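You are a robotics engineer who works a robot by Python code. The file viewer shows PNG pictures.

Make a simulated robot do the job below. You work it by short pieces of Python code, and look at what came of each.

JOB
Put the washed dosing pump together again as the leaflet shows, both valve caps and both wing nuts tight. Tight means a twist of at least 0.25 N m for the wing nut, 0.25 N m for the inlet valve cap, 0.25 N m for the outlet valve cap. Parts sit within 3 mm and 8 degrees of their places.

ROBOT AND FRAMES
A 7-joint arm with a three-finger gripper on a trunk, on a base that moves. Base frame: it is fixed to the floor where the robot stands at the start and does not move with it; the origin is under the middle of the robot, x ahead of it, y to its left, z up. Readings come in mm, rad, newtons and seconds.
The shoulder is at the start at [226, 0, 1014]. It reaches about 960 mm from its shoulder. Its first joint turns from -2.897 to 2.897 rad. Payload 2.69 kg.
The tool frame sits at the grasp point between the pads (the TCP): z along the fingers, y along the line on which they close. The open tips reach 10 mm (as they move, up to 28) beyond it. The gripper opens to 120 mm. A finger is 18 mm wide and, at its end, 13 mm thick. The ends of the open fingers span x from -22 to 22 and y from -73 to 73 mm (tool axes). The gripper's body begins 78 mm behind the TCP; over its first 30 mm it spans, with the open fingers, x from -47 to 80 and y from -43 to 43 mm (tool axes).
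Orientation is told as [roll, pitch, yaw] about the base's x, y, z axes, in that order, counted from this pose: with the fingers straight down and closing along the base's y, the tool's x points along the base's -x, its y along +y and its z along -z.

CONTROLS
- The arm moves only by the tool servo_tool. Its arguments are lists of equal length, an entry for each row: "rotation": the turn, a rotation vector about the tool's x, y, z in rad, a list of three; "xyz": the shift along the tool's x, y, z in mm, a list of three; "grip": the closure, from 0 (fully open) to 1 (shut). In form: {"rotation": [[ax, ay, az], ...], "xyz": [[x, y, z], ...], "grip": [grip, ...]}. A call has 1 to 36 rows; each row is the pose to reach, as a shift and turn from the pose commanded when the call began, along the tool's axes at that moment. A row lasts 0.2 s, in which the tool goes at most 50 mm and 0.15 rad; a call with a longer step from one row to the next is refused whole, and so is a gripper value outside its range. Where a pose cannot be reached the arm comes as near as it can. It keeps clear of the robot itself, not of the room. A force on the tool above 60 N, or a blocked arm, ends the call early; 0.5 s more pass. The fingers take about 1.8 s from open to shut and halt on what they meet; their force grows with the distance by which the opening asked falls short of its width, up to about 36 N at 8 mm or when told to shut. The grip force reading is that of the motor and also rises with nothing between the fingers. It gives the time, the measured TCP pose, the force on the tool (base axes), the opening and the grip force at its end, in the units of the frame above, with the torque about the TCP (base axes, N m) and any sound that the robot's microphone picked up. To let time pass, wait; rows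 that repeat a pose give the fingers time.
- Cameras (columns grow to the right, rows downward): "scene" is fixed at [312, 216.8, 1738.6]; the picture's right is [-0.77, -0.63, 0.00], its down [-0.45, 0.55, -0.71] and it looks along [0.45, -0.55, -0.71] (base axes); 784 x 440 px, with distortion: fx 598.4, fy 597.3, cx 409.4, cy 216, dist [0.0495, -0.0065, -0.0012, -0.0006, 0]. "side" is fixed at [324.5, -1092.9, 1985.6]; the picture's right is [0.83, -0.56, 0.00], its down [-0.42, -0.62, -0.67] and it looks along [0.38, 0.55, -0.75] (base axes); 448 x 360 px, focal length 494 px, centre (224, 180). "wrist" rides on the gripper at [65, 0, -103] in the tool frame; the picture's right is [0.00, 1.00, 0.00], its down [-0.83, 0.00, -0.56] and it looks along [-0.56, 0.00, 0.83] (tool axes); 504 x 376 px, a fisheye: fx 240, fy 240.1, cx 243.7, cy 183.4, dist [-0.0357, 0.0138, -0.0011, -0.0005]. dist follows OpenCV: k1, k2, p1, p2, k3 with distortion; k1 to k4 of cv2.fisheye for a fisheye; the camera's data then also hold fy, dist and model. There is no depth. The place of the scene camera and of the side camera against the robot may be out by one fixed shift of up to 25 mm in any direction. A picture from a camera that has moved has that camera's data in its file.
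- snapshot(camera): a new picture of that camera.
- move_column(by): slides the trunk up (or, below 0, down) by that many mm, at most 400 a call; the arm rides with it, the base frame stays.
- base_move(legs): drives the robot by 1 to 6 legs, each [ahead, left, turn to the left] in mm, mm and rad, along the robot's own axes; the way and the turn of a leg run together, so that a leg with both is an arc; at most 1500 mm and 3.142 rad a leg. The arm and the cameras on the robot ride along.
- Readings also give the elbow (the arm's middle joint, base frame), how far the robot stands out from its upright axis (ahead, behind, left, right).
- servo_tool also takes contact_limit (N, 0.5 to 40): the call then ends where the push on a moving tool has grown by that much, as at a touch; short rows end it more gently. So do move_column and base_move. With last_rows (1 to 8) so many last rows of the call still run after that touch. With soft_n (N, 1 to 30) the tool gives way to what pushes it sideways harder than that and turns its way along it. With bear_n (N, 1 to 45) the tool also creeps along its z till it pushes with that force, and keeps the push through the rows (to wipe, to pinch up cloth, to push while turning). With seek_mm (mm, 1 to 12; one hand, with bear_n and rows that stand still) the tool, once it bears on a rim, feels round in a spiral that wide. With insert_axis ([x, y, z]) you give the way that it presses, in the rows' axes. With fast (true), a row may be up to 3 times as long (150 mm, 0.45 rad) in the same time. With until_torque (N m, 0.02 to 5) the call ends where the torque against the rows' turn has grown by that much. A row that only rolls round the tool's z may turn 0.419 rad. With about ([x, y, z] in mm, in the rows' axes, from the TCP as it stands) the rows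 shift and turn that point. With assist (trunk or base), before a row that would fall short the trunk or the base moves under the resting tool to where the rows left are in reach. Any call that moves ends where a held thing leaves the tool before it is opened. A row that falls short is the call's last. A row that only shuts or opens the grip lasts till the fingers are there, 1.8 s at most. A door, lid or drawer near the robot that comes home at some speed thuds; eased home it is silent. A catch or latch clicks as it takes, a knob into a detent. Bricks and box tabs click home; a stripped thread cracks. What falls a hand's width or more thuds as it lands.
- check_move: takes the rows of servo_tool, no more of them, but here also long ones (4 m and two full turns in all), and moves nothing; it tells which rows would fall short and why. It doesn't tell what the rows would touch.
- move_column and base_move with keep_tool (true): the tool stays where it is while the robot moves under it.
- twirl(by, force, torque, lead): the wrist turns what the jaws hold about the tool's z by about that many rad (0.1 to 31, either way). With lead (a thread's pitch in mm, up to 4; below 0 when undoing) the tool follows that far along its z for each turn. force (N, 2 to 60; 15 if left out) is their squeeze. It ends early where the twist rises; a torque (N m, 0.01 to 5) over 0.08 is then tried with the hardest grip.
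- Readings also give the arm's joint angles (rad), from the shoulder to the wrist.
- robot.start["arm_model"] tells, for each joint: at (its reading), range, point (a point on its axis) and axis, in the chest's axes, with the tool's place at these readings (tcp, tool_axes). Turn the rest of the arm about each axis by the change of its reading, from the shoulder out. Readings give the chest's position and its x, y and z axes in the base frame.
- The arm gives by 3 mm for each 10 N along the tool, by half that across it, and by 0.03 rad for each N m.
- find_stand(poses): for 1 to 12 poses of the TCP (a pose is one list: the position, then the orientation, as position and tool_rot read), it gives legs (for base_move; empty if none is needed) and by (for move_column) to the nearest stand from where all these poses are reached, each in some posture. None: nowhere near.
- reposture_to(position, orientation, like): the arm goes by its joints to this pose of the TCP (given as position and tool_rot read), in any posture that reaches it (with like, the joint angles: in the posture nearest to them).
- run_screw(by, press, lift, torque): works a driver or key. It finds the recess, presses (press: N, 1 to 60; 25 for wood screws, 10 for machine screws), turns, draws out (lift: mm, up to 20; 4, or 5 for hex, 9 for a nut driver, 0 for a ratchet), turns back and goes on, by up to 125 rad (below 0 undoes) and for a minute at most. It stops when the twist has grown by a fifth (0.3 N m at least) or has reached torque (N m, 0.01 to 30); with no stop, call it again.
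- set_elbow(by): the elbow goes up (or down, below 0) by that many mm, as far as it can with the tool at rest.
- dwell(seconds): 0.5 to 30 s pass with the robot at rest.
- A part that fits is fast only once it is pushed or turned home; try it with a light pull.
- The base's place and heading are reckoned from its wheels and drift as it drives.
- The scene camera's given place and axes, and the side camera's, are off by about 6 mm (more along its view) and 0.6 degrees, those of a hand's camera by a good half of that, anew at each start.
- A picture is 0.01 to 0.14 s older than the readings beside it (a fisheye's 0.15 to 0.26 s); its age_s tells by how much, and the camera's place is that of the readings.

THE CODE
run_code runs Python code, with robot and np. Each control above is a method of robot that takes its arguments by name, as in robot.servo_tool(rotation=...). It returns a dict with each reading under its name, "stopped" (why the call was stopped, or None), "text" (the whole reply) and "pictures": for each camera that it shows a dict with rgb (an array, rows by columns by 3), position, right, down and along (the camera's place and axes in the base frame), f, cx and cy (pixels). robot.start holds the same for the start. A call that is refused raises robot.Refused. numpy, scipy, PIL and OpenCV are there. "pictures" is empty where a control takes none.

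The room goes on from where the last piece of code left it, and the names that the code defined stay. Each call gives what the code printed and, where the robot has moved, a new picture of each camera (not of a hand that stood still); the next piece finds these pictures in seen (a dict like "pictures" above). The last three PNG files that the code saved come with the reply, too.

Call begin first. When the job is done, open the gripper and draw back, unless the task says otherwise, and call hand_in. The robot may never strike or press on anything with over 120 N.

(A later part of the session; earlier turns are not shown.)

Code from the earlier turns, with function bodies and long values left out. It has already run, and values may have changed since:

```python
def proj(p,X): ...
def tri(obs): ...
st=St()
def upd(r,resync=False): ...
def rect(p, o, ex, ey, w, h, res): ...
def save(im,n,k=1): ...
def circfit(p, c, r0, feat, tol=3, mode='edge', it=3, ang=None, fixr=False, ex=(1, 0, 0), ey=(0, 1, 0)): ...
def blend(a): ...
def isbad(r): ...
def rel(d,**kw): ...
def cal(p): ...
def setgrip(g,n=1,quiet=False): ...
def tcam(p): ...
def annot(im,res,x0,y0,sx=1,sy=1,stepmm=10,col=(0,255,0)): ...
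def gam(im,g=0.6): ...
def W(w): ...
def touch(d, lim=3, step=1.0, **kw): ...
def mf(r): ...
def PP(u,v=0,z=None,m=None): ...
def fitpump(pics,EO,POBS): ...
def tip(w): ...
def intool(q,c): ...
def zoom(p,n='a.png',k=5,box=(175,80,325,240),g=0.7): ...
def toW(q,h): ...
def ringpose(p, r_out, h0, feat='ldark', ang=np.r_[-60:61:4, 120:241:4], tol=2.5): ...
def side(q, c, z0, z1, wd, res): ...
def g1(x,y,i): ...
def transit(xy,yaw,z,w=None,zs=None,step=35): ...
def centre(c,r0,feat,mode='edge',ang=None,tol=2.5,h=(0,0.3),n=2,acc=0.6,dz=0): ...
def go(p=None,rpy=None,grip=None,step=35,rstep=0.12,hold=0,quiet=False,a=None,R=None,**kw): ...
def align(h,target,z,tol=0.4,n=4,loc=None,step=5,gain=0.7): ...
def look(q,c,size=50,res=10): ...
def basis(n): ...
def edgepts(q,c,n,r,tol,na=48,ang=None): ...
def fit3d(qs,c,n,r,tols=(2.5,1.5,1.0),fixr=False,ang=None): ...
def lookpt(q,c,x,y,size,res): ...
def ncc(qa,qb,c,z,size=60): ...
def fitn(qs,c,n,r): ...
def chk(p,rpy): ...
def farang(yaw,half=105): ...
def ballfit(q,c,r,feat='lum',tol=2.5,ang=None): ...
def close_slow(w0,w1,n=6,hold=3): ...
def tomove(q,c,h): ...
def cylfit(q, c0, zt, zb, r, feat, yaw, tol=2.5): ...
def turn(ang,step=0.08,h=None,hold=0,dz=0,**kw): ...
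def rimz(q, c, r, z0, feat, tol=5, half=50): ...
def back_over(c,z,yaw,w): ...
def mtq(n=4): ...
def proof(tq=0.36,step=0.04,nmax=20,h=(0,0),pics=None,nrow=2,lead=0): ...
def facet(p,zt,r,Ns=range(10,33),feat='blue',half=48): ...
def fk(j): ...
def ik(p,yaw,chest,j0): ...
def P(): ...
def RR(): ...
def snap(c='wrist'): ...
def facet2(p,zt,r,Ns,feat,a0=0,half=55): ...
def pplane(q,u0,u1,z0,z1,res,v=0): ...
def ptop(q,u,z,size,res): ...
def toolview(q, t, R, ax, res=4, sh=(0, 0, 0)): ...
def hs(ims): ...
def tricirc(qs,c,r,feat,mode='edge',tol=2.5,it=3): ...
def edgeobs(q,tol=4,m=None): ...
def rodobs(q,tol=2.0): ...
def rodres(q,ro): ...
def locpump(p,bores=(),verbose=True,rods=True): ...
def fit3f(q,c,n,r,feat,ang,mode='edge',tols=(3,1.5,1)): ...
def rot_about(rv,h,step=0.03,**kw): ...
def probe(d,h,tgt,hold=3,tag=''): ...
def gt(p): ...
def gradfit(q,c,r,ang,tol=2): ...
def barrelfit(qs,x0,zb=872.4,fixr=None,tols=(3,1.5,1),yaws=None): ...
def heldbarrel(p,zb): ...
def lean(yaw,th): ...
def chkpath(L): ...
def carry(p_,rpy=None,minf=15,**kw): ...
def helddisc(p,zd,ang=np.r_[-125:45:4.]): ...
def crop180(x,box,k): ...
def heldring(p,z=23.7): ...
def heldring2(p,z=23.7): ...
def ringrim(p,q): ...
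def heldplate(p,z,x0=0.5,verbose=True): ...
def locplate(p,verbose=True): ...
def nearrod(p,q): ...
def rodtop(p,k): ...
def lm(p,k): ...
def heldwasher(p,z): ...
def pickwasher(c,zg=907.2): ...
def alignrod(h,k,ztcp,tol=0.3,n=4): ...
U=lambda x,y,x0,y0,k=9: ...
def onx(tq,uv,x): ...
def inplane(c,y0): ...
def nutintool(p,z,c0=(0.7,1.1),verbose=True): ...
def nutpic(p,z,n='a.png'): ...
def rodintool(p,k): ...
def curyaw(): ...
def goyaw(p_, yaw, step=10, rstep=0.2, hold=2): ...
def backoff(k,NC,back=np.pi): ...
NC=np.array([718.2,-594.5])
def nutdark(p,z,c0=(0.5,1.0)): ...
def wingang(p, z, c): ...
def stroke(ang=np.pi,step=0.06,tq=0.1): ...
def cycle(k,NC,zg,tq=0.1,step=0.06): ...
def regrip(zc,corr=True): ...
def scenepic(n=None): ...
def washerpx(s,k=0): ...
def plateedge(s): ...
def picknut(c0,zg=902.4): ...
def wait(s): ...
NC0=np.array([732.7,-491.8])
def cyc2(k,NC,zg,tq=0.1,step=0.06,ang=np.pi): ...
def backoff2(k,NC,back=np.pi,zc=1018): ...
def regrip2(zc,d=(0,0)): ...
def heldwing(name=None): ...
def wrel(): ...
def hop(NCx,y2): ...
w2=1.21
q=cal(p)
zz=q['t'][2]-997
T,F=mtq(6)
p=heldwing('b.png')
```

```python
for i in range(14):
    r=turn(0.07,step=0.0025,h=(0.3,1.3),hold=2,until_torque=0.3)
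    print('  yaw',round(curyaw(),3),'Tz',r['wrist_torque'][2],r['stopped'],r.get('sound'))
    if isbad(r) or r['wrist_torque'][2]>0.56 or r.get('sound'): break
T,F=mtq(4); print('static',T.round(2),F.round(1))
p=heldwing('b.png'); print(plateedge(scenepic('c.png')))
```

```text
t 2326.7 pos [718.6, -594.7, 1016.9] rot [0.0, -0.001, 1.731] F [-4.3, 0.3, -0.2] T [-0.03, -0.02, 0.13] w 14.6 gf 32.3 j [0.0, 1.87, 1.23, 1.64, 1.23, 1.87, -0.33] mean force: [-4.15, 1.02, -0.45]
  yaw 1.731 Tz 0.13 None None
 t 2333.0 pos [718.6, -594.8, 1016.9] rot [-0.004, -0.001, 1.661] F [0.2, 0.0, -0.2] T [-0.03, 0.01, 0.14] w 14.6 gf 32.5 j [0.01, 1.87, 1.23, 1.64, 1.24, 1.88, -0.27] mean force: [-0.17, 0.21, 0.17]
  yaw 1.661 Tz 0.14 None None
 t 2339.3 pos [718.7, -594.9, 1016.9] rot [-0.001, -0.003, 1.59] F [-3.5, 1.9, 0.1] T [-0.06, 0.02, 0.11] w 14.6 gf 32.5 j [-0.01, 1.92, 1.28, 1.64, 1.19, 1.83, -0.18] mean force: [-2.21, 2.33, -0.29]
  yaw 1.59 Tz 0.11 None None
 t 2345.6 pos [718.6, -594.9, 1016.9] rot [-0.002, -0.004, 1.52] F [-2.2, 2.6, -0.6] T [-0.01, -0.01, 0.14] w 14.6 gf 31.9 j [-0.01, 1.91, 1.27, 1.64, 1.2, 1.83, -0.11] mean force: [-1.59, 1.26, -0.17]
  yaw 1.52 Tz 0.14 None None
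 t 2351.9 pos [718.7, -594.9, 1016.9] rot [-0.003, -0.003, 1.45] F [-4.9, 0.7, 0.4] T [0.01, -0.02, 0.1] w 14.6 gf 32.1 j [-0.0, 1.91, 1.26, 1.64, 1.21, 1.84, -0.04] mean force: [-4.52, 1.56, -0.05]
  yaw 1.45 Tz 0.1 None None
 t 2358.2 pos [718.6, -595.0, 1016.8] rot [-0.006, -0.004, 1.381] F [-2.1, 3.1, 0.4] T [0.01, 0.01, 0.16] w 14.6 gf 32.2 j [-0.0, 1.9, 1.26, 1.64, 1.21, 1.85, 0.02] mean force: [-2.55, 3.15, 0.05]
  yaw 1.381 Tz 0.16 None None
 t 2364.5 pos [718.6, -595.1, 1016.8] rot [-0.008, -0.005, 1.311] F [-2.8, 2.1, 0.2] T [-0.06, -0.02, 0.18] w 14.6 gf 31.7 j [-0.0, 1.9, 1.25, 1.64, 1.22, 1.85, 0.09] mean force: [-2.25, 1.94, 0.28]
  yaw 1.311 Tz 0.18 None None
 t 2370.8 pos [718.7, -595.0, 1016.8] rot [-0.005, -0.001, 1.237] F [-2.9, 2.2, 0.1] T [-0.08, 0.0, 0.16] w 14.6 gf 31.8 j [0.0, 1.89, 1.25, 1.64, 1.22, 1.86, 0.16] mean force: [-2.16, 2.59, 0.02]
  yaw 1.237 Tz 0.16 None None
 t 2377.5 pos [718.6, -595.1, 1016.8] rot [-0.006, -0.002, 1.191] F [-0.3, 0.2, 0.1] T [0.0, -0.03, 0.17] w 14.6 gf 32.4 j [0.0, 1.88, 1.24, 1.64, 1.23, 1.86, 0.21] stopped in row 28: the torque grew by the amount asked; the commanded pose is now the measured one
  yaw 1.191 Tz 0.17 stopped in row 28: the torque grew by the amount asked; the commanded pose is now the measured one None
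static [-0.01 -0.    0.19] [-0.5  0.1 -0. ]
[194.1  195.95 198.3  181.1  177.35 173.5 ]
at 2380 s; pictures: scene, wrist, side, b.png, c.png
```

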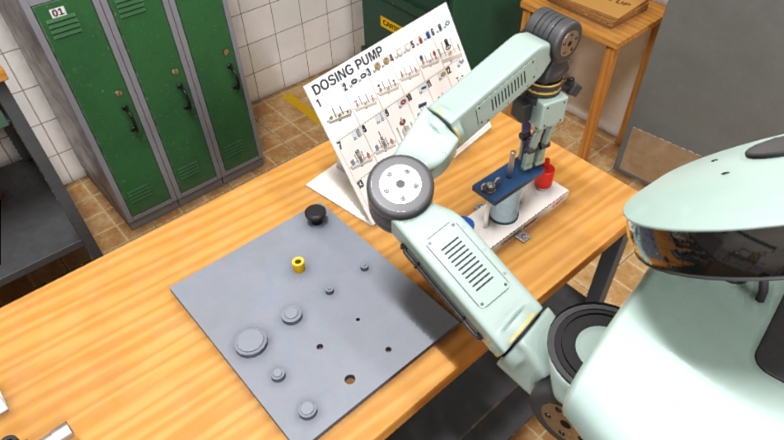

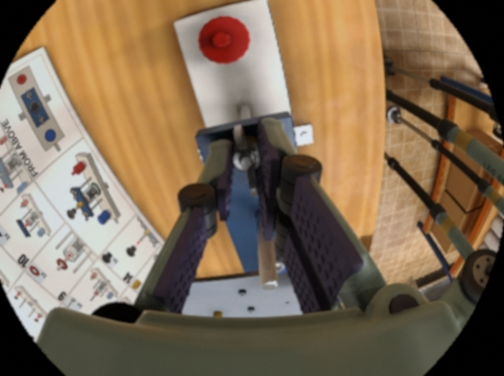

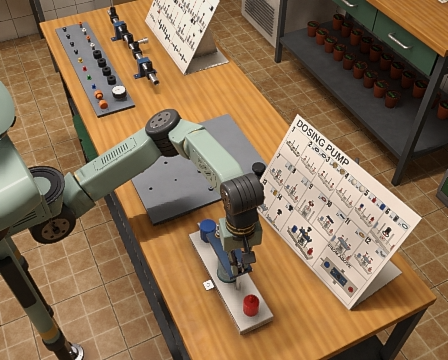

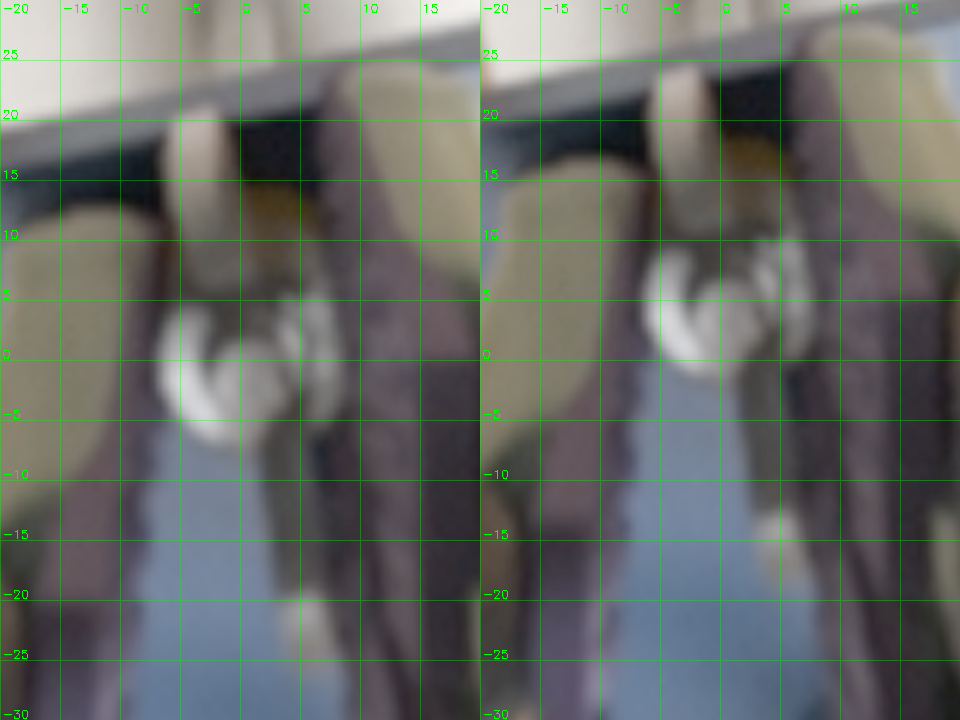

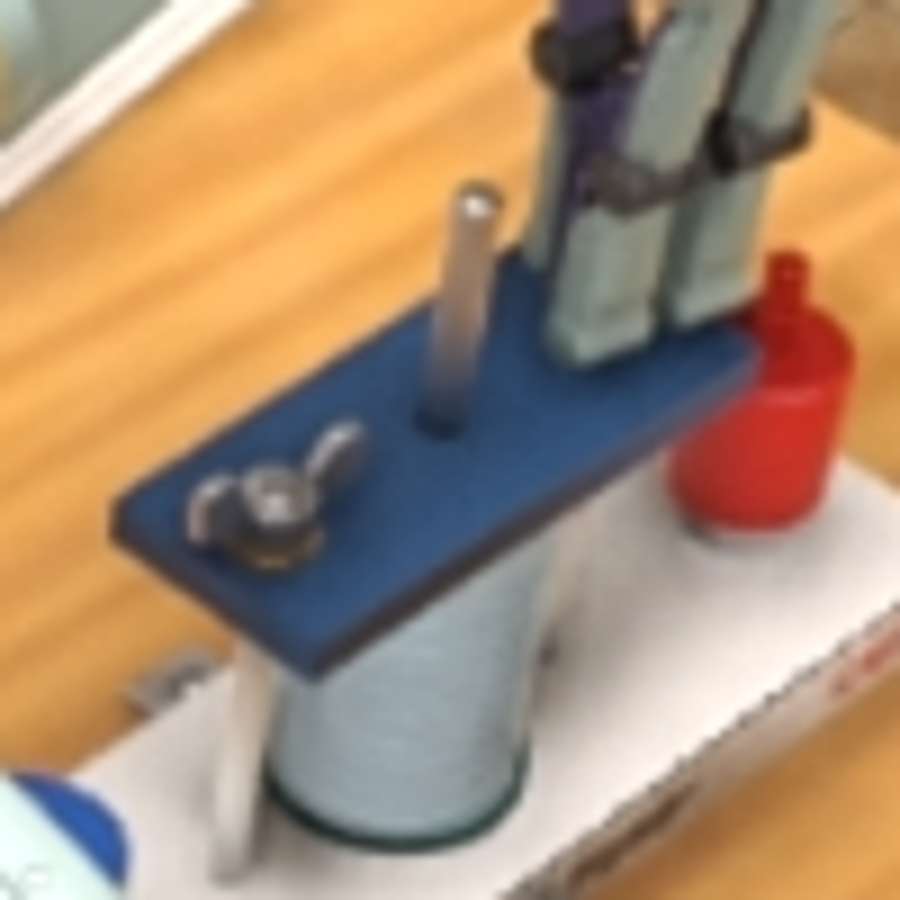

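```python
for i in range(16):
    r=turn(0.008,step=0.008,h=(0.3,1.3),hold=4)
    print('  yaw',round(curyaw(),3),'Tz',r['wrist_torque'][2],r['stopped'],r.get('sound'))
    if isbad(r) or r['wrist_torque'][2]>0.55 or r.get('sound'): break
T,F=mtq(4); print('static',T.round(2),F.round(1))
r=upd(robot.dwell(seconds=5)); T,F=mtq(4); print('static after 5 s',T.round(2),F.round(1))
p=heldwing('b.png')
```

```text
t 2380.6 pos [718.6, -595.1, 1016.8] rot [-0.004, -0.002, 1.191] F [0.7, 0.0, -0.2] T [0.01, -0.02, 0.29] w 14.6 gf 32.6 j [0.0, 1.88, 1.24, 1.64, 1.23, 1.86, 0.21] mean force: [0.04, 0.06, -0.01]
  yaw 1.191 Tz 0.29 None None
 t 2381.7 pos [718.6, -595.1, 1016.8] rot [-0.005, -0.002, 1.184] F [-1.4, 0.5, 0.1] T [-0.02, -0.09, 0.41] w 14.6 gf 32.5 j [0.0, 1.88, 1.24, 1.64, 1.23, 1.86, 0.22] mean force: [-0.76, 0.62, 0.08]
  yaw 1.184 Tz 0.41 None None
 t 2382.8 pos [718.5, -595.1, 1016.8] rot [-0.008, -0.005, 1.18] F [-0.7, 0.3, -0.2] T [-0.03, -0.1, 0.48] w 14.6 gf 32.0 j [0.0, 1.88, 1.24, 1.64, 1.23, 1.86, 0.22] mean force: [-0.51, -0.24, -0.17]
  yaw 1.18 Tz 0.48 None None
 t 2383.9 pos [718.3, -595.1, 1016.8] rot [-0.01, -0.003, 1.17] F [-1.1, -0.1, -0.8] T [0.0, -0.11, 0.59] w 15.2 gf 32.8 j [0.0, 1.88, 1.24, 1.65, 1.23, 1.86, 0.22] mean force: [-1.15, 0.12, 0.21]
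  yaw 1.17 Tz 0.59 None None
static [-0.01 -0.11  0.53] [-1.3  0.3  0.2]
static after 5 s [-0.01 -0.08  0.45] [-1.5  0.5  0.2]
at 2393 s; pictures: scene, wrist, side, b.png
```

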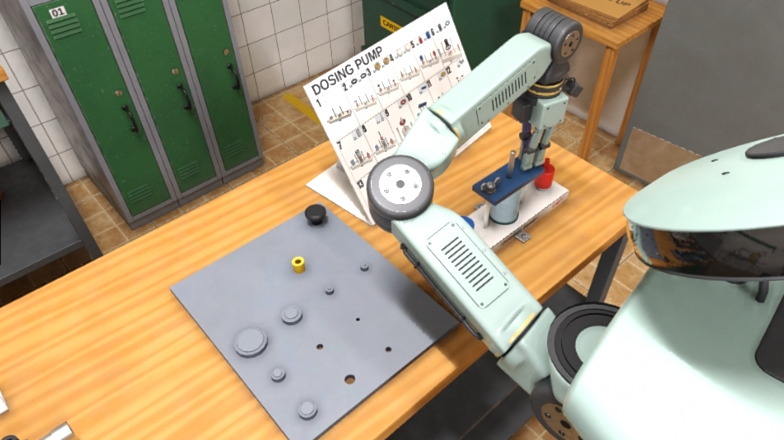

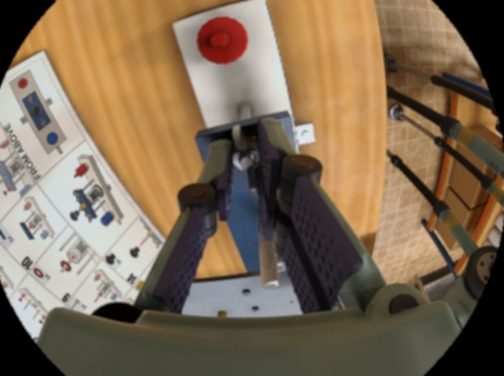

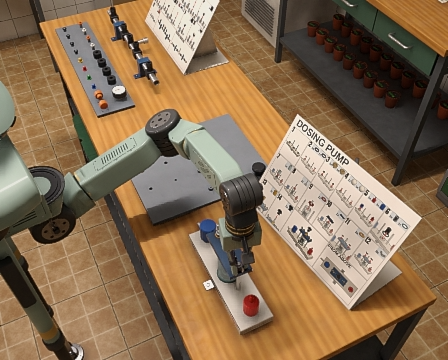

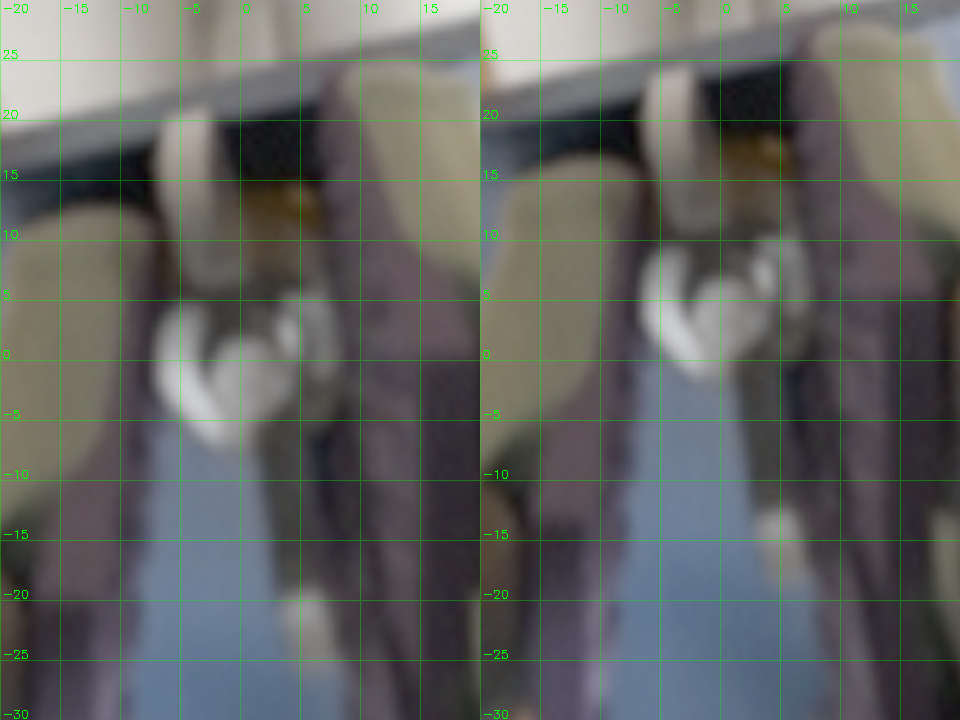

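```python
r=turn(-0.02,step=0.01,h=(0.3,1.3),hold=2)
d=hop(NC0,w2-0.1); print(d)
```

```text
t 2393.8 pos [718.4, -595.1, 1016.8] rot [-0.009, -0.002, 1.178] F [0.3, -0.8, 0.5] T [-0.02, 0.01, 0.18] w 14.4 gf 32.9 j [0.0, 1.88, 1.24, 1.64, 1.23, 1.86, 0.22] mean force: [-0.09, 0.22, -0.26]
 t 2403.2 pos [733.2, -490.5, 1040.9] rot [0.004, 0.0, 1.108] F [0.4, -0.3, 0.5] T [-0.01, 0.0, -0.03] w 27.2 gf 0.0 j [-0.29, 1.9, 1.12, 1.81, 1.12, 1.9, 0.36] mean force: [0.08, -0.1, -0.18]
(array([ 1.2 ,  2.51, 44.77]), np.float64(6.369702683751041), 0.041258614637982305) (np.float64(0.010000000000000453), np.float64(48.58880091557161))
[194.15 196.   198.4  181.2  170.6  188.45]
[0. 0.]
at 2403 s; pictures: scene, wrist, side, a.png, c.png
```

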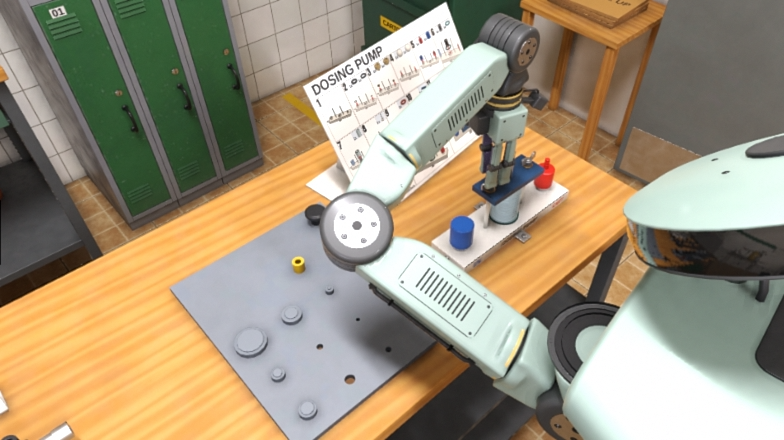

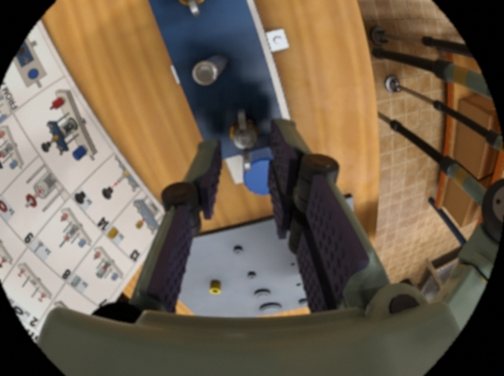

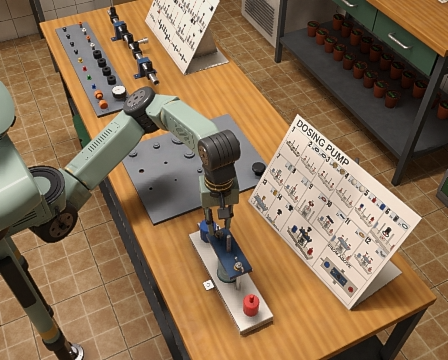

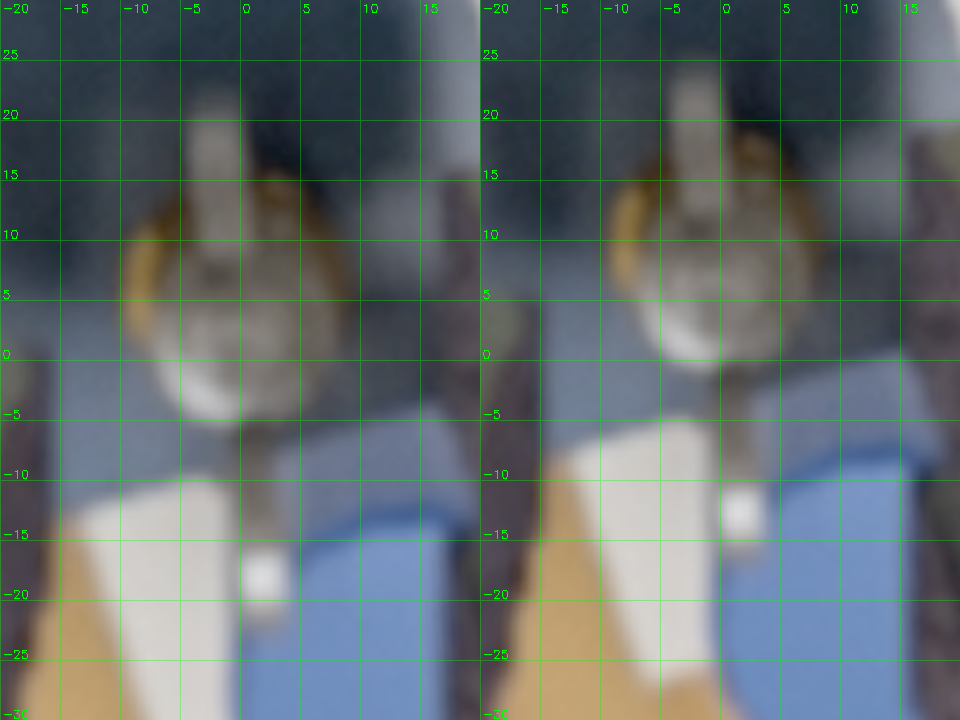

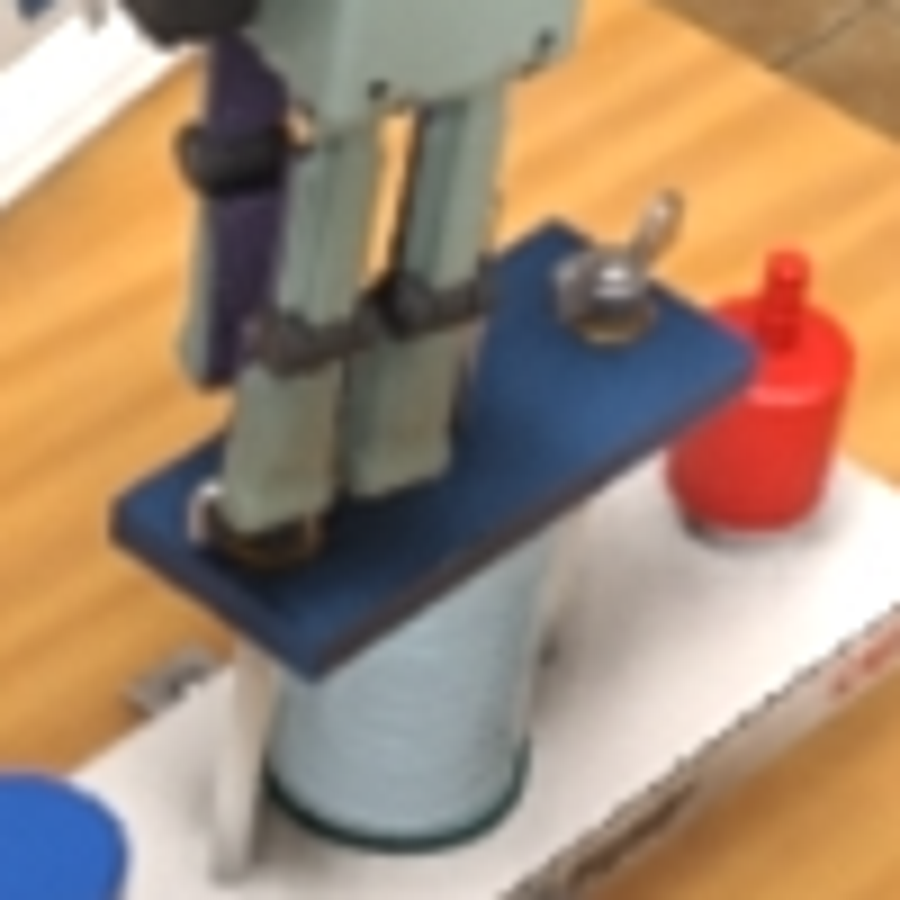

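```python
regrip2(1016.3,(1.5,-1.1))
r=turn(0.1,step=0.01,h=(0.3,1.3),hold=2,until_torque=0.3)
for i in range(40):
    r=turn(0.008,step=0.004,h=(0.3,1.3),hold=4)
    print('  yaw',round(curyaw(),3),'Tz',r['wrist_torque'][2],r['stopped'],r.get('sound'))
    if isbad(r) or r['wrist_torque'][2]>0.55 or r.get('sound'): break
T,F=mtq(4); print('static',T.round(2),F.round(1))
r=upd(robot.dwell(seconds=5)); T,F=mtq(4); print('static after 5 s',T.round(2),F.round(1))
p=heldwing('b.png')
```

```text
t 2407.4 pos [731.8, -491.1, 1017.3] rot [0.005, 0.001, 1.111] F [-2.8, 1.9, 0.6] T [0.02, 0.02, 0.05] w 14.3 gf 30.8 j [-0.32, 1.92, 1.2, 1.85, 1.11, 1.81, 0.38] mean force: [-1.91, 1.21, 0.22]
 t 2409.9 pos [731.9, -490.9, 1017.3] rot [0.004, -0.002, 1.006] F [-2.3, 3.2, 0.6] T [0.03, 0.02, 0.09] w 14.2 gf 30.5 j [-0.31, 1.91, 1.19, 1.85, 1.12, 1.82, 0.48] mean force: [-1.75, 1.84, 0.5]
 t 2411.2 pos [731.9, -490.9, 1017.3] rot [0.004, -0.001, 1.003] F [-2.0, 3.0, 0.1] T [0.04, 0.07, 0.04] w 14.2 gf 30.3 j [-0.31, 1.91, 1.19, 1.85, 1.12, 1.83, 0.48] mean force: [-1.98, 2.46, 0.8]
  yaw 1.003 Tz 0.04 None None
 t 2412.5 pos [731.8, -490.9, 1017.3] rot [-0.002, 0.001, 0.995] F [-0.4, 0.7, 0.6] T [0.11, -0.02, 0.13] w 14.2 gf 29.8 j [-0.32, 1.91, 1.18, 1.86, 1.13, 1.82, 0.48] mean force: [-0.41, 0.65, 0.84]
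  yaw 0.995 Tz 0.13 None None
 t 2413.8 pos [731.8, -490.9, 1017.3] rot [0.0, 0.002, 0.988] F [0.4, 1.0, 1.0] T [0.02, -0.01, 0.19] w 14.2 gf 29.4 j [-0.31, 1.91, 1.18, 1.86, 1.13, 1.82, 0.49] mean force: [-0.46, 0.67, 0.71]
  yaw 0.988 Tz 0.19 None None
 t 2415.1 pos [731.8, -490.9, 1017.3] rot [0.001, -0.001, 0.984] F [-1.7, 2.3, 0.1] T [-0.06, -0.04, 0.25] w 14.2 gf 30.3 j [-0.31, 1.91, 1.18, 1.85, 1.13, 1.83, 0.5] mean force: [-0.37, 0.43, 0.89]
  yaw 0.984 Tz 0.25 None None
 t 2416.4 pos [731.7, -490.9, 1017.3] rot [0.001, -0.002, 0.973] F [-1.8, 1.3, -0.4] T [-0.03, 0.02, 0.29] w 14.6 gf 30.6 j [-0.31, 1.9, 1.18, 1.85, 1.13, 1.83, 0.5] mean force: [-2.41, 2.26, 0.74]
  yaw 0.973 Tz 0.29 None None
 t 2417.7 pos [731.7, -490.9, 1017.3] rot [0.001, -0.003, 0.967] F [-2.4, 1.2, -0.4] T [-0.02, -0.03, 0.35] w 14.6 gf 30.2 j [-0.31, 1.9, 1.18, 1.85, 1.13, 1.83, 0.51] mean force: [-2.42, 2.3, 0.37]
  yaw 0.967 Tz 0.35 None None
 t 2419.0 pos [731.7, -491.0, 1017.3] rot [0.004, -0.001, 0.96] F [-1.0, 2.7, 0.5] T [0.03, -0.01, 0.45] w 14.6 gf 30.7 j [-0.31, 1.9, 1.18, 1.85, 1.13, 1.83, 0.52] mean force: [-2.48, 2.55, 0.7]
  yaw 0.96 Tz 0.45 None None
 t 2420.3 pos [731.6, -491.0, 1017.2] rot [0.004, -0.002, 0.959] F [-2.1, 2.8, -0.1] T [-0.08, 0.03, 0.46] w 14.9 gf 30.9 j [-0.31, 1.9, 1.18, 1.85, 1.13, 1.83, 0.52] mean force: [-2.4, 2.25, 0.85]
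  yaw 0.959 Tz 0.46 None None
 t 2421.6 pos [731.6, -491.0, 1017.2] rot [0.003, -0.003, 0.95] F [-2.2, 2.1, 2.3] T [0.09, 0.02, 0.55] w 14.9 gf 30.6 j [-0.31, 1.9, 1.18, 1.85, 1.13, 1.83, 0.53] mean force: [-2.9, 2.31, 0.94]
  yaw 0.95 Tz 0.55 None None
 t 2422.9 pos [731.5, -491.0, 1017.2] rot [0.006, -0.004, 0.941] F [-2.0, 2.2, -0.4] T [-0.02, 0.06, 0.63] w 14.9 gf 31.4 j [-0.31, 1.9, 1.18, 1.85, 1.13, 1.83, 0.54] mean force: [-2.99, 2.51, 0.01]
  yaw 0.941 Tz 0.63 None None
static [-0.06 -0.02  0.58] [-2.9  2.3 -0.1]
static after 5 s [-0.02 -0.    0.52] [-3.   2.7 -0.2]
at 2432 s; pictures: scene, wrist, side, b.png
```

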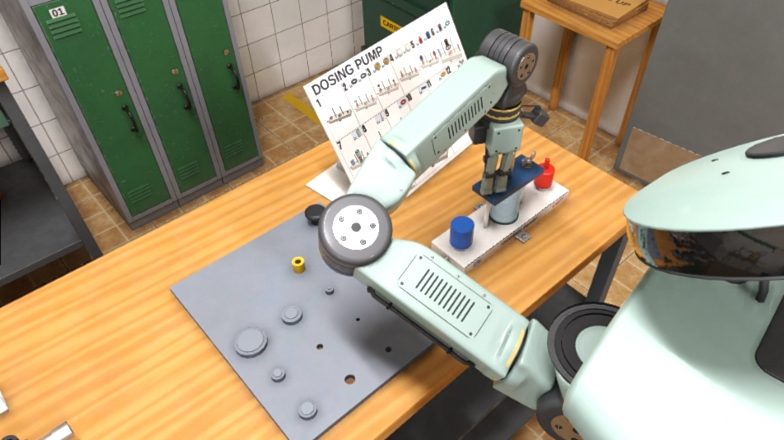

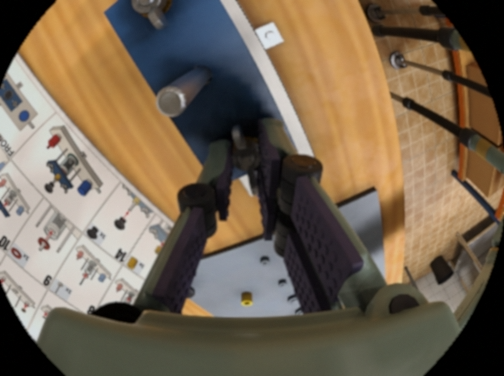

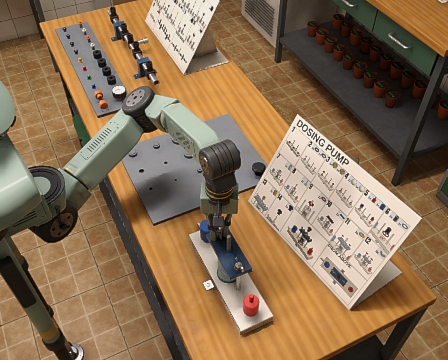

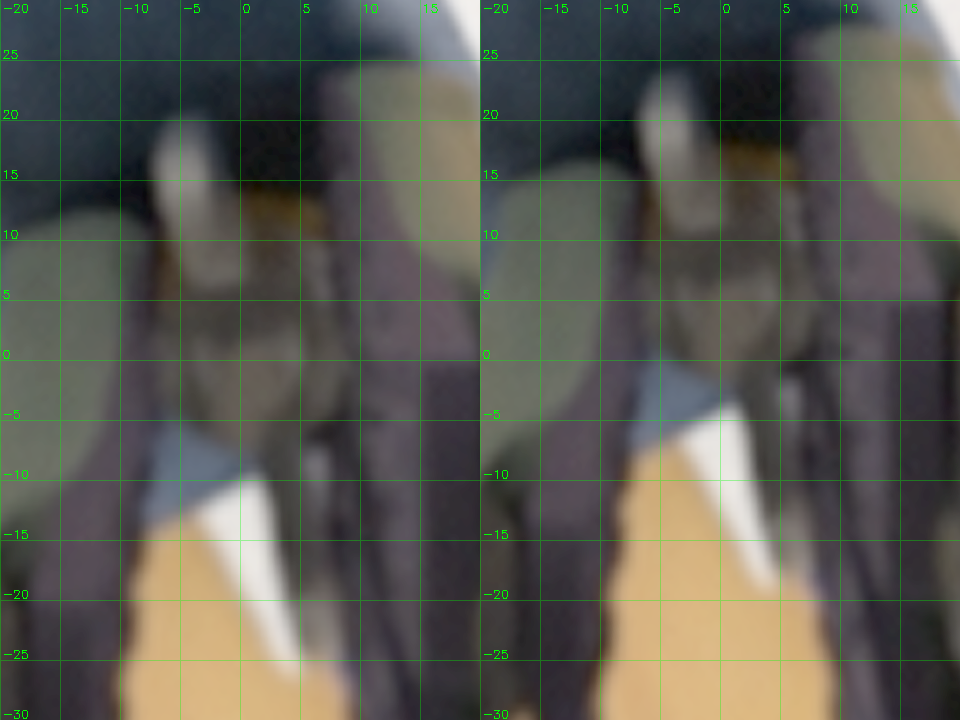

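```python
r=turn(-0.025,step=0.0125,h=(0.3,1.3),hold=2)
setgrip(W(27),n=4,quiet=True); blend(1)
r=rel([0,0,1050-P()[2]],step=6,a=0,hold=2,quiet=True); assert not isbad(r); blend(1)
p=snap(); q=cal(p); nutpic(p,q['t'][2]-996.3,'b.png')
r=go(PP(-52.5,0,1050) if False else np.r_[P()[:2]+[80,15],1050],[0,0,1.425],step=20,quiet=True); assert not isbad(r)
r=go([830,-400,1025],step=30,quiet=True); assert not isbad(r)
print(plateedge(scenepic('c.png')))
r=go([930,-220,985],step=30,quiet=True); assert not isbad(r)
setgrip(W(45),quiet=True)
r=go([942,-196.5,945],step=20,hold=3); assert not isbad(r)
p=snap(); q=cal(p); tq=tcam(p)
zt=q['t'][2]-892
save(annot(gam(rect(tq,[30,-25,zt],[0,1,0],[-1,0,0],50,60,12),0.8),12,-25,30,1,-1,5),'a.png')
```

```text
t 2432.8 pos [731.6, -490.9, 1017.2] rot [0.005, 0.0, 0.956] F [-2.8, 2.9, 0.3] T [0.07, 0.03, 0.27] w 14.9 gf 30.8 j [-0.31, 1.9, 1.18, 1.85, 1.13, 1.83, 0.52] mean force: [-2.34, 2.75, -0.06]
[194.1  196.05 198.2  181.25 177.4  173.55]
 t 2442.2 pos [942.0, -195.2, 944.3] rot [0.001, 0.004, 1.426] F [0.1, -0.1, -0.2] T [0.0, -0.01, 0.01] w 44.6 gf 0.1 j [-0.85, 1.82, 1.4, 1.55, 1.32, 1.74, 0.97] mean force: [0.14, -0.04, -0.36]
at 2442 s; pictures: scene, wrist, side, b.png, c.png, a.png
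```

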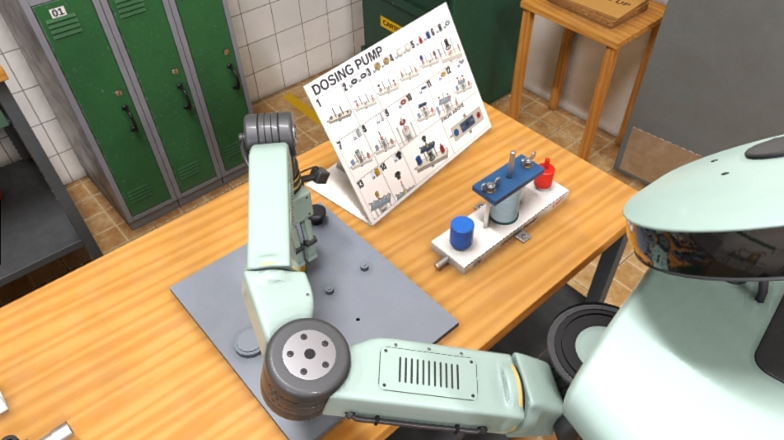

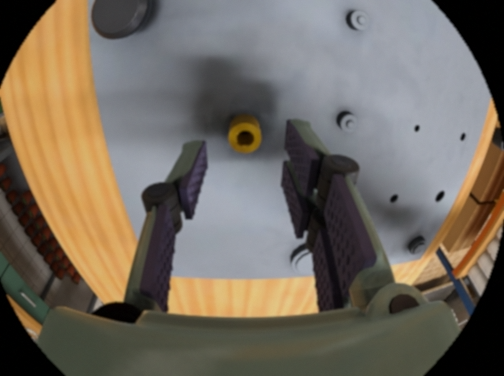

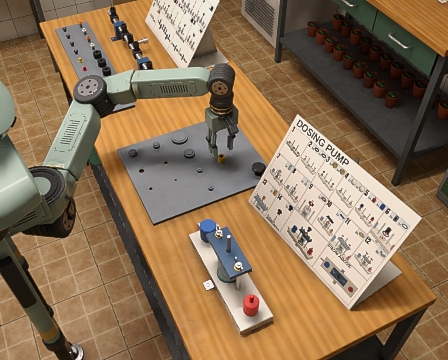

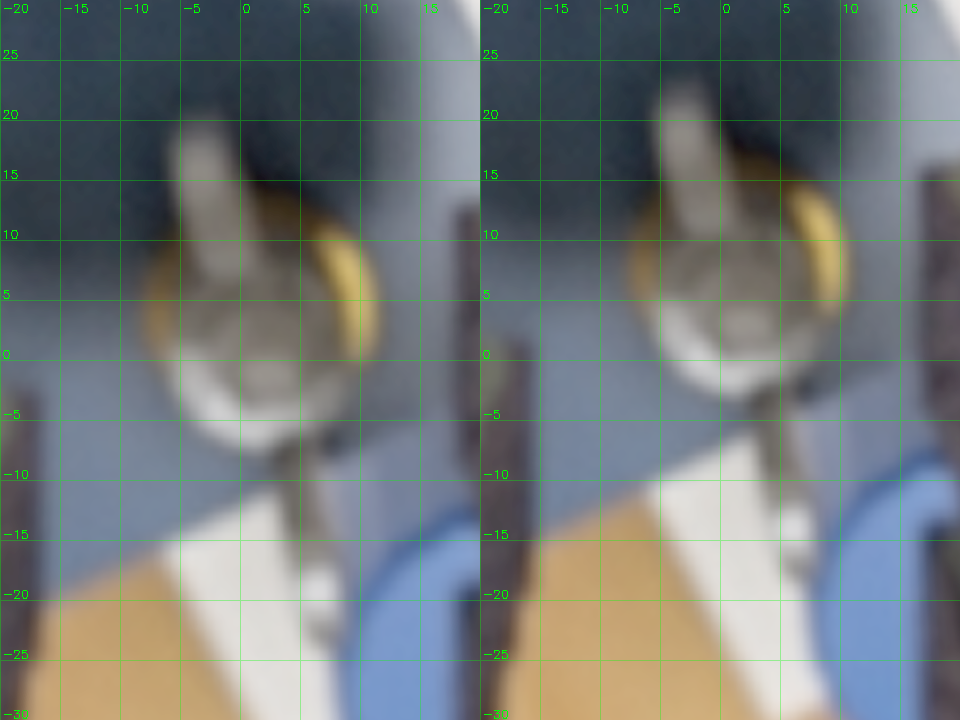

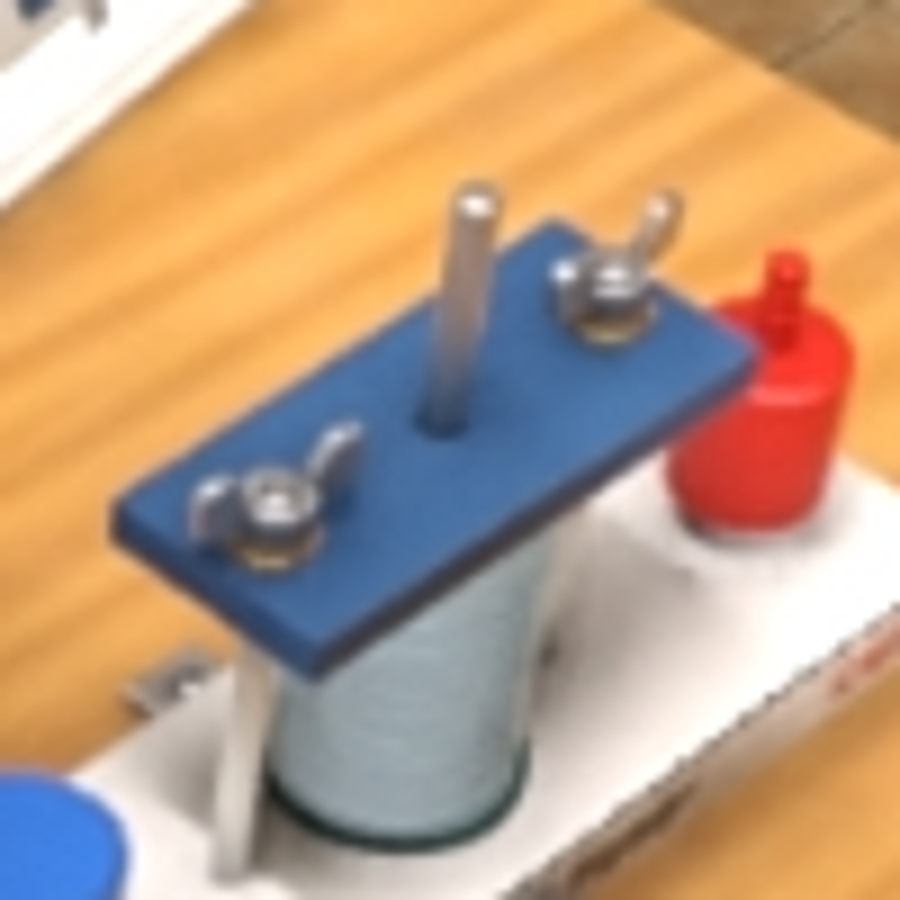

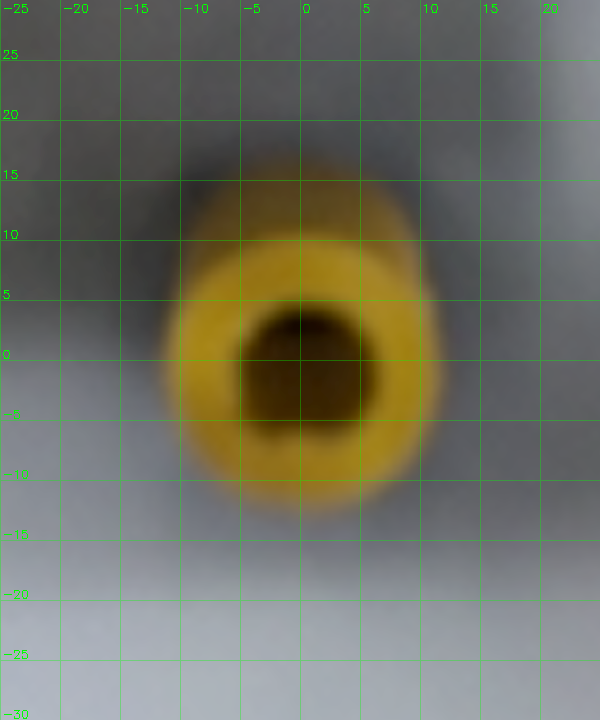

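```python
def spfit(p,zt,c0=(0,0.5)):
    tq=tcam(p); a=circfit(tq,[c0[0],c0[1],zt],5.7,'yel',tol=2,mode='inner'); 
    b=circfit(tq,a[0],11.2,'yel',tol=2,ang=np.arange(70,291,5))
    return a,b
pa,qa=p,q; A=spfit(pa,qa['t'][2]-892); print(A)
r=rel([0,0,-18],step=8,hold=3); pb=snap(); qb=cal(pb); B=spfit(pb,qb['t'][2]-892); print(B)
r=go(st.cp+RR()@np.array([-45,0,0])+[0,0,25],step=15,hold=3); pc=snap(); qc=cal(pc)
C=spfit(pc,qc['t'][2]-892,intool(qc,toW(qa,A[0][0]))[:2]); print(C)
obs=[(q_,proj(tcam(p_),F[0][0])) for p_,q_,F in ((pa,qa,A),(pb,qb,B),(pc,qc,C))]
print(tri(obs))
print([toW(q_,F[0][0]).round(1) for q_,F in ((qa,A),(qb,B),(qc,C))])
save(zoom(pc,proj(qc,toW(qa,A[0][0])),40,8) if False else gam(rect(tcam(pc),[75,-25,qc['t'][2]-892],[0,1,0],[-1,0,0],50,60,12),0.8),'a.png')
```

```text
((array([-1.33,  0.55, 52.63]), np.float64(5.540177413330876), 0.09890023630594147), (array([-0.95,  0.28, 52.63]), np.float64(11.137146795435756), 0.09789905345484229))
 t 2443.5 pos [941.5, -196.0, 927.0] rot [0.001, 0.004, 1.426] F [-0.2, 0.3, 0.6] T [-0.01, 0.02, -0.01] w 44.6 gf 0.0 j [-0.86, 1.79, 1.42, 1.58, 1.34, 1.72, 0.96] mean force: [0.18, -0.03, -0.39]
((array([-2.23,  0.14, 34.53]), np.float64(5.5460084089955455), 0.2075321801167882), (array([-1.85, -0.2 , 34.53]), np.float64(11.169063419325555), 0.08354827641347384))
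 t 2445.0 pos [946.4, -152.2, 951.2] rot [0.001, 0.004, 1.426] F [-0.1, -0.3, 0.0] T [-0.03, 0.02, -0.01] w 44.6 gf 0.2 j [-0.9, 1.82, 1.39, 1.51, 1.33, 1.76, 1.07] mean force: [-0.2, -0.05, -0.02]
((array([43.43, -0.88, 58.77]), np.float64(5.323664800957321), 0.15126603541387995), (array([43.6 , -0.88, 58.77]), np.float64(11.287681966062769), 0.09650475112253609))
(array([ 941.99, -196.47,  896.67]), [0.5, 0.5, 0.1])
[array([ 942.5, -194.3,  892. ]), array([ 942. , -194.4,  892. ]), array([ 942.1, -196. ,  892.2])]
at 2445 s; pictures: scene, wrist, side, a.png
```

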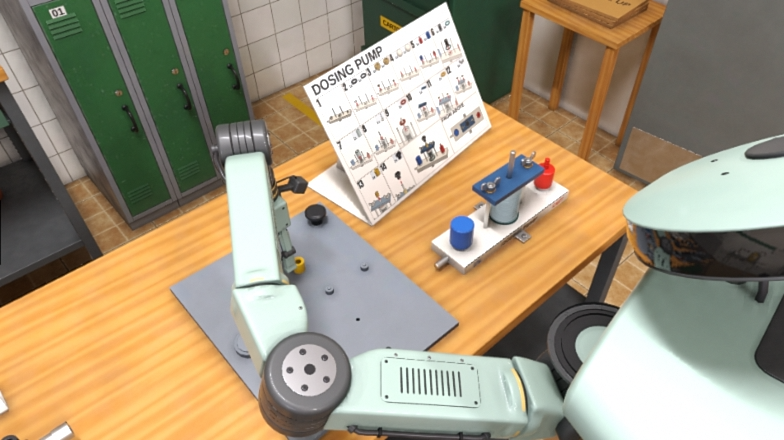

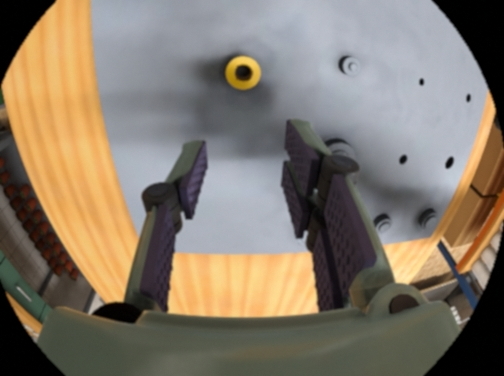

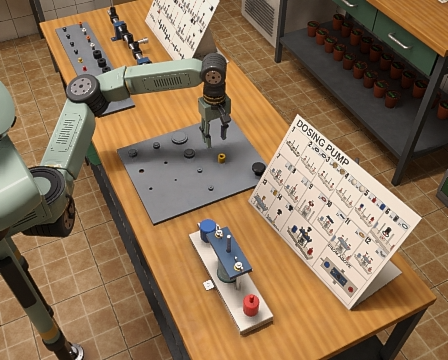

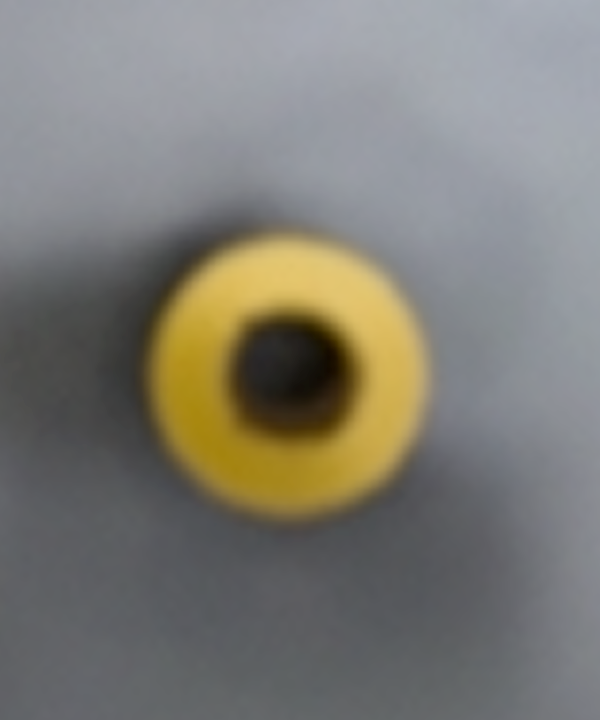

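```python
r=go([942,-196.2,940]-RR()@np.array([0.3,1.1,0]),step=15,hold=2,quiet=True)
setgrip(W(36),quiet=True)
r=rel([0,0,-14],step=7,hold=2,quiet=True)
for i in range(3):
    p=snap(); q=cal(p); A=spfit(p,q['t'][2]-895.3); c=(A[0][0]+A[1][0])/2; print(c.round(2),q['t'])
    d=np.array([c[0]-0.3,c[1]-1.1,0])
    if np.linalg.norm(d)<0.6: break
    rel(q['Rt']@d*0.8,hold=2,a=0,quiet=True)
r=touch([0,0,905-q['t'][2]],lim=4,step=3,hold=2); assert not isbad(r)
setgrip(W(27),quiet=True); r=setgrip(W(15),n=3)
p=snap(); q=cal(p); zt=q['t'][2]-895.3; print(zt,spfit(p,zt))
save(annot(gam(rect(tcam(p),[30,-25,zt],[0,1,0],[-1,0,0],50,60,12),0.8),12,-25,30,1,-1,5),'a.png')
```

```text
[ 0.29  0.73 31.83] [ 942.28 -196.83  927.13]
 t 2450.2 pos [941.2, -195.1, 904.1] rot [0.001, 0.002, 1.426] F [-0.5, -0.1, -0.1] T [-0.01, -0.02, 0.01] w 35.7 gf 0.1 j [-0.86, 1.77, 1.45, 1.6, 1.37, 1.69, 0.96] mean force: [0.1, 0.21, 0.54]
 t 2452.0 pos [941.2, -195.1, 904.1] rot [0.001, 0.002, 1.426] F [0.3, -0.2, 0.4] T [0.03, -0.01, -0.01] w 20.4 gf 20.7 j [-0.86, 1.77, 1.45, 1.6, 1.37, 1.69, 0.96] mean force: [-0.44, 0.06, -0.03]
8.64264833487141 ((array([-0.13,  1.29,  8.64]), np.float64(5.8880453733956335), 0.18100611246614617), (array([0.65, 1.16, 8.64]), np.float64(11.015732275129519), 0.09841306788952231))
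at 2452 s; pictures: scene, wrist, side, a.png
```

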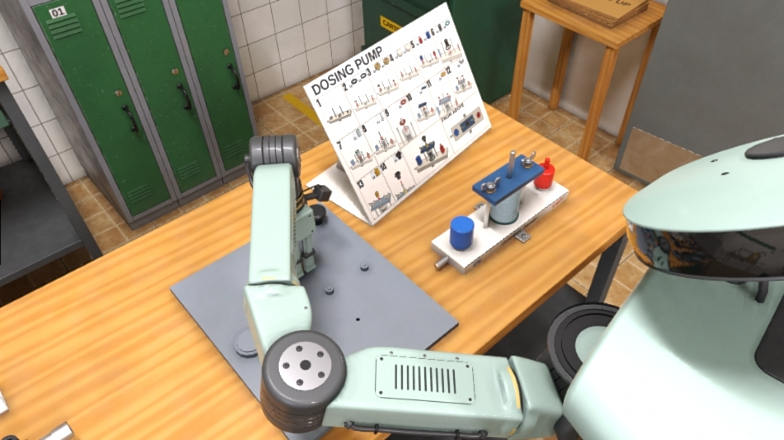

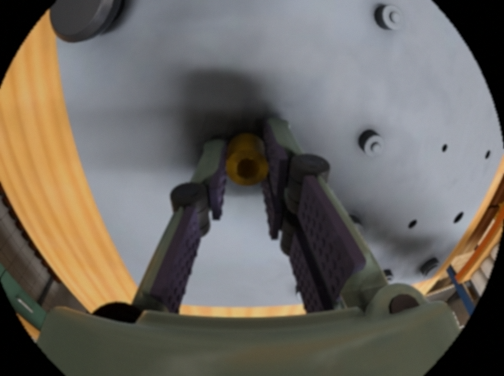

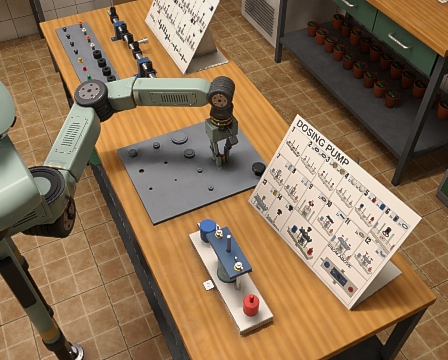

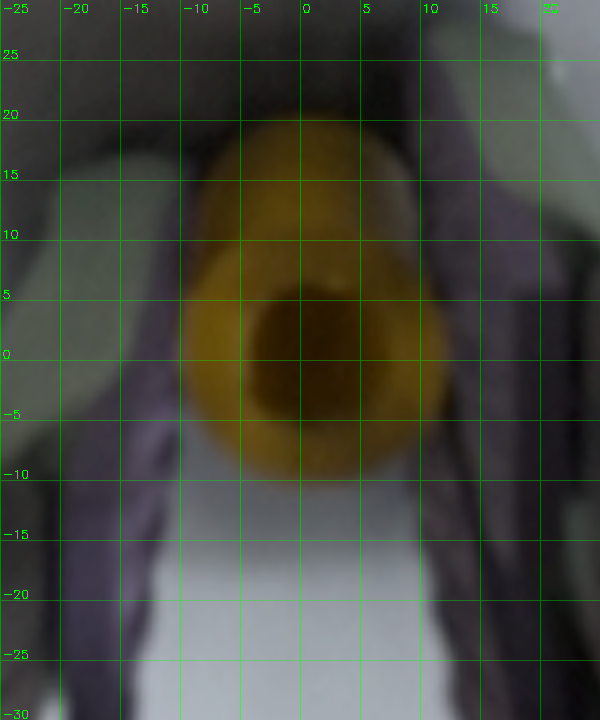

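```python
r=setgrip(W(11),n=2); blend(1)
carry(st.cp+[0,0,12],step=4,hold=1); wait(3)
carry(st.cp+[0,0,14],step=6,quiet=True); wait(1.5)
carry([860,-260,932],step=15,quiet=True); wait(2)
p=snap(); print(spfit(p,8.64))
carry([830,-300,965],step=12,quiet=True); wait(2)
carry([815,-330,1010],step=12,quiet=True); wait(1.5)
p=snap(); S=spfit(p,8.64); print(S)
save(annot(gam(rect(tcam(p),[30,-25,8.64],[0,1,0],[-1,0,0],50,60,12),0.8),12,-25,30,1,-1,5),'a.png')
```

```text
t 2452.6 pos [941.2, -195.1, 904.1] rot [0.001, 0.002, 1.426] F [0.2, 0.6, -0.6] T [-0.01, 0.0, -0.02] w 20.4 gf 35.9 j [-0.86, 1.77, 1.45, 1.6, 1.37, 1.69, 0.96] mean force: [-0.15, 0.04, -0.05]
 t 2453.7 pos [941.5, -196.0, 915.6] rot [0.001, 0.002, 1.426] F [0.6, 0.3, 0.1] T [-0.02, 0.02, 0.04] w 20.4 gf 36.3 j [-0.86, 1.78, 1.43, 1.59, 1.35, 1.7, 0.96]
  wait: w 20.4 gf 36.2
  wait: w 20.4 gf 35.9
  wait: w 20.4 gf 35.2
((array([0.28, 1.2 , 8.64]), np.float64(5.8437740262978455), 0.29695069858425427), (array([0.98, 1.17, 8.64]), np.float64(10.829548167320354), 0.10832962434360738))
  wait: w 20.4 gf 36.0
  wait: w 20.4 gf 36.4
((array([0.21, 0.4 , 8.64]), np.float64(5.758045920474496), 0.4855502921808208), (array([0.92, 1.07, 8.64]), np.float64(10.801748340009347), 0.20851900776994903))
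at 2469 s; pictures: scene, wrist, side, a.png
```

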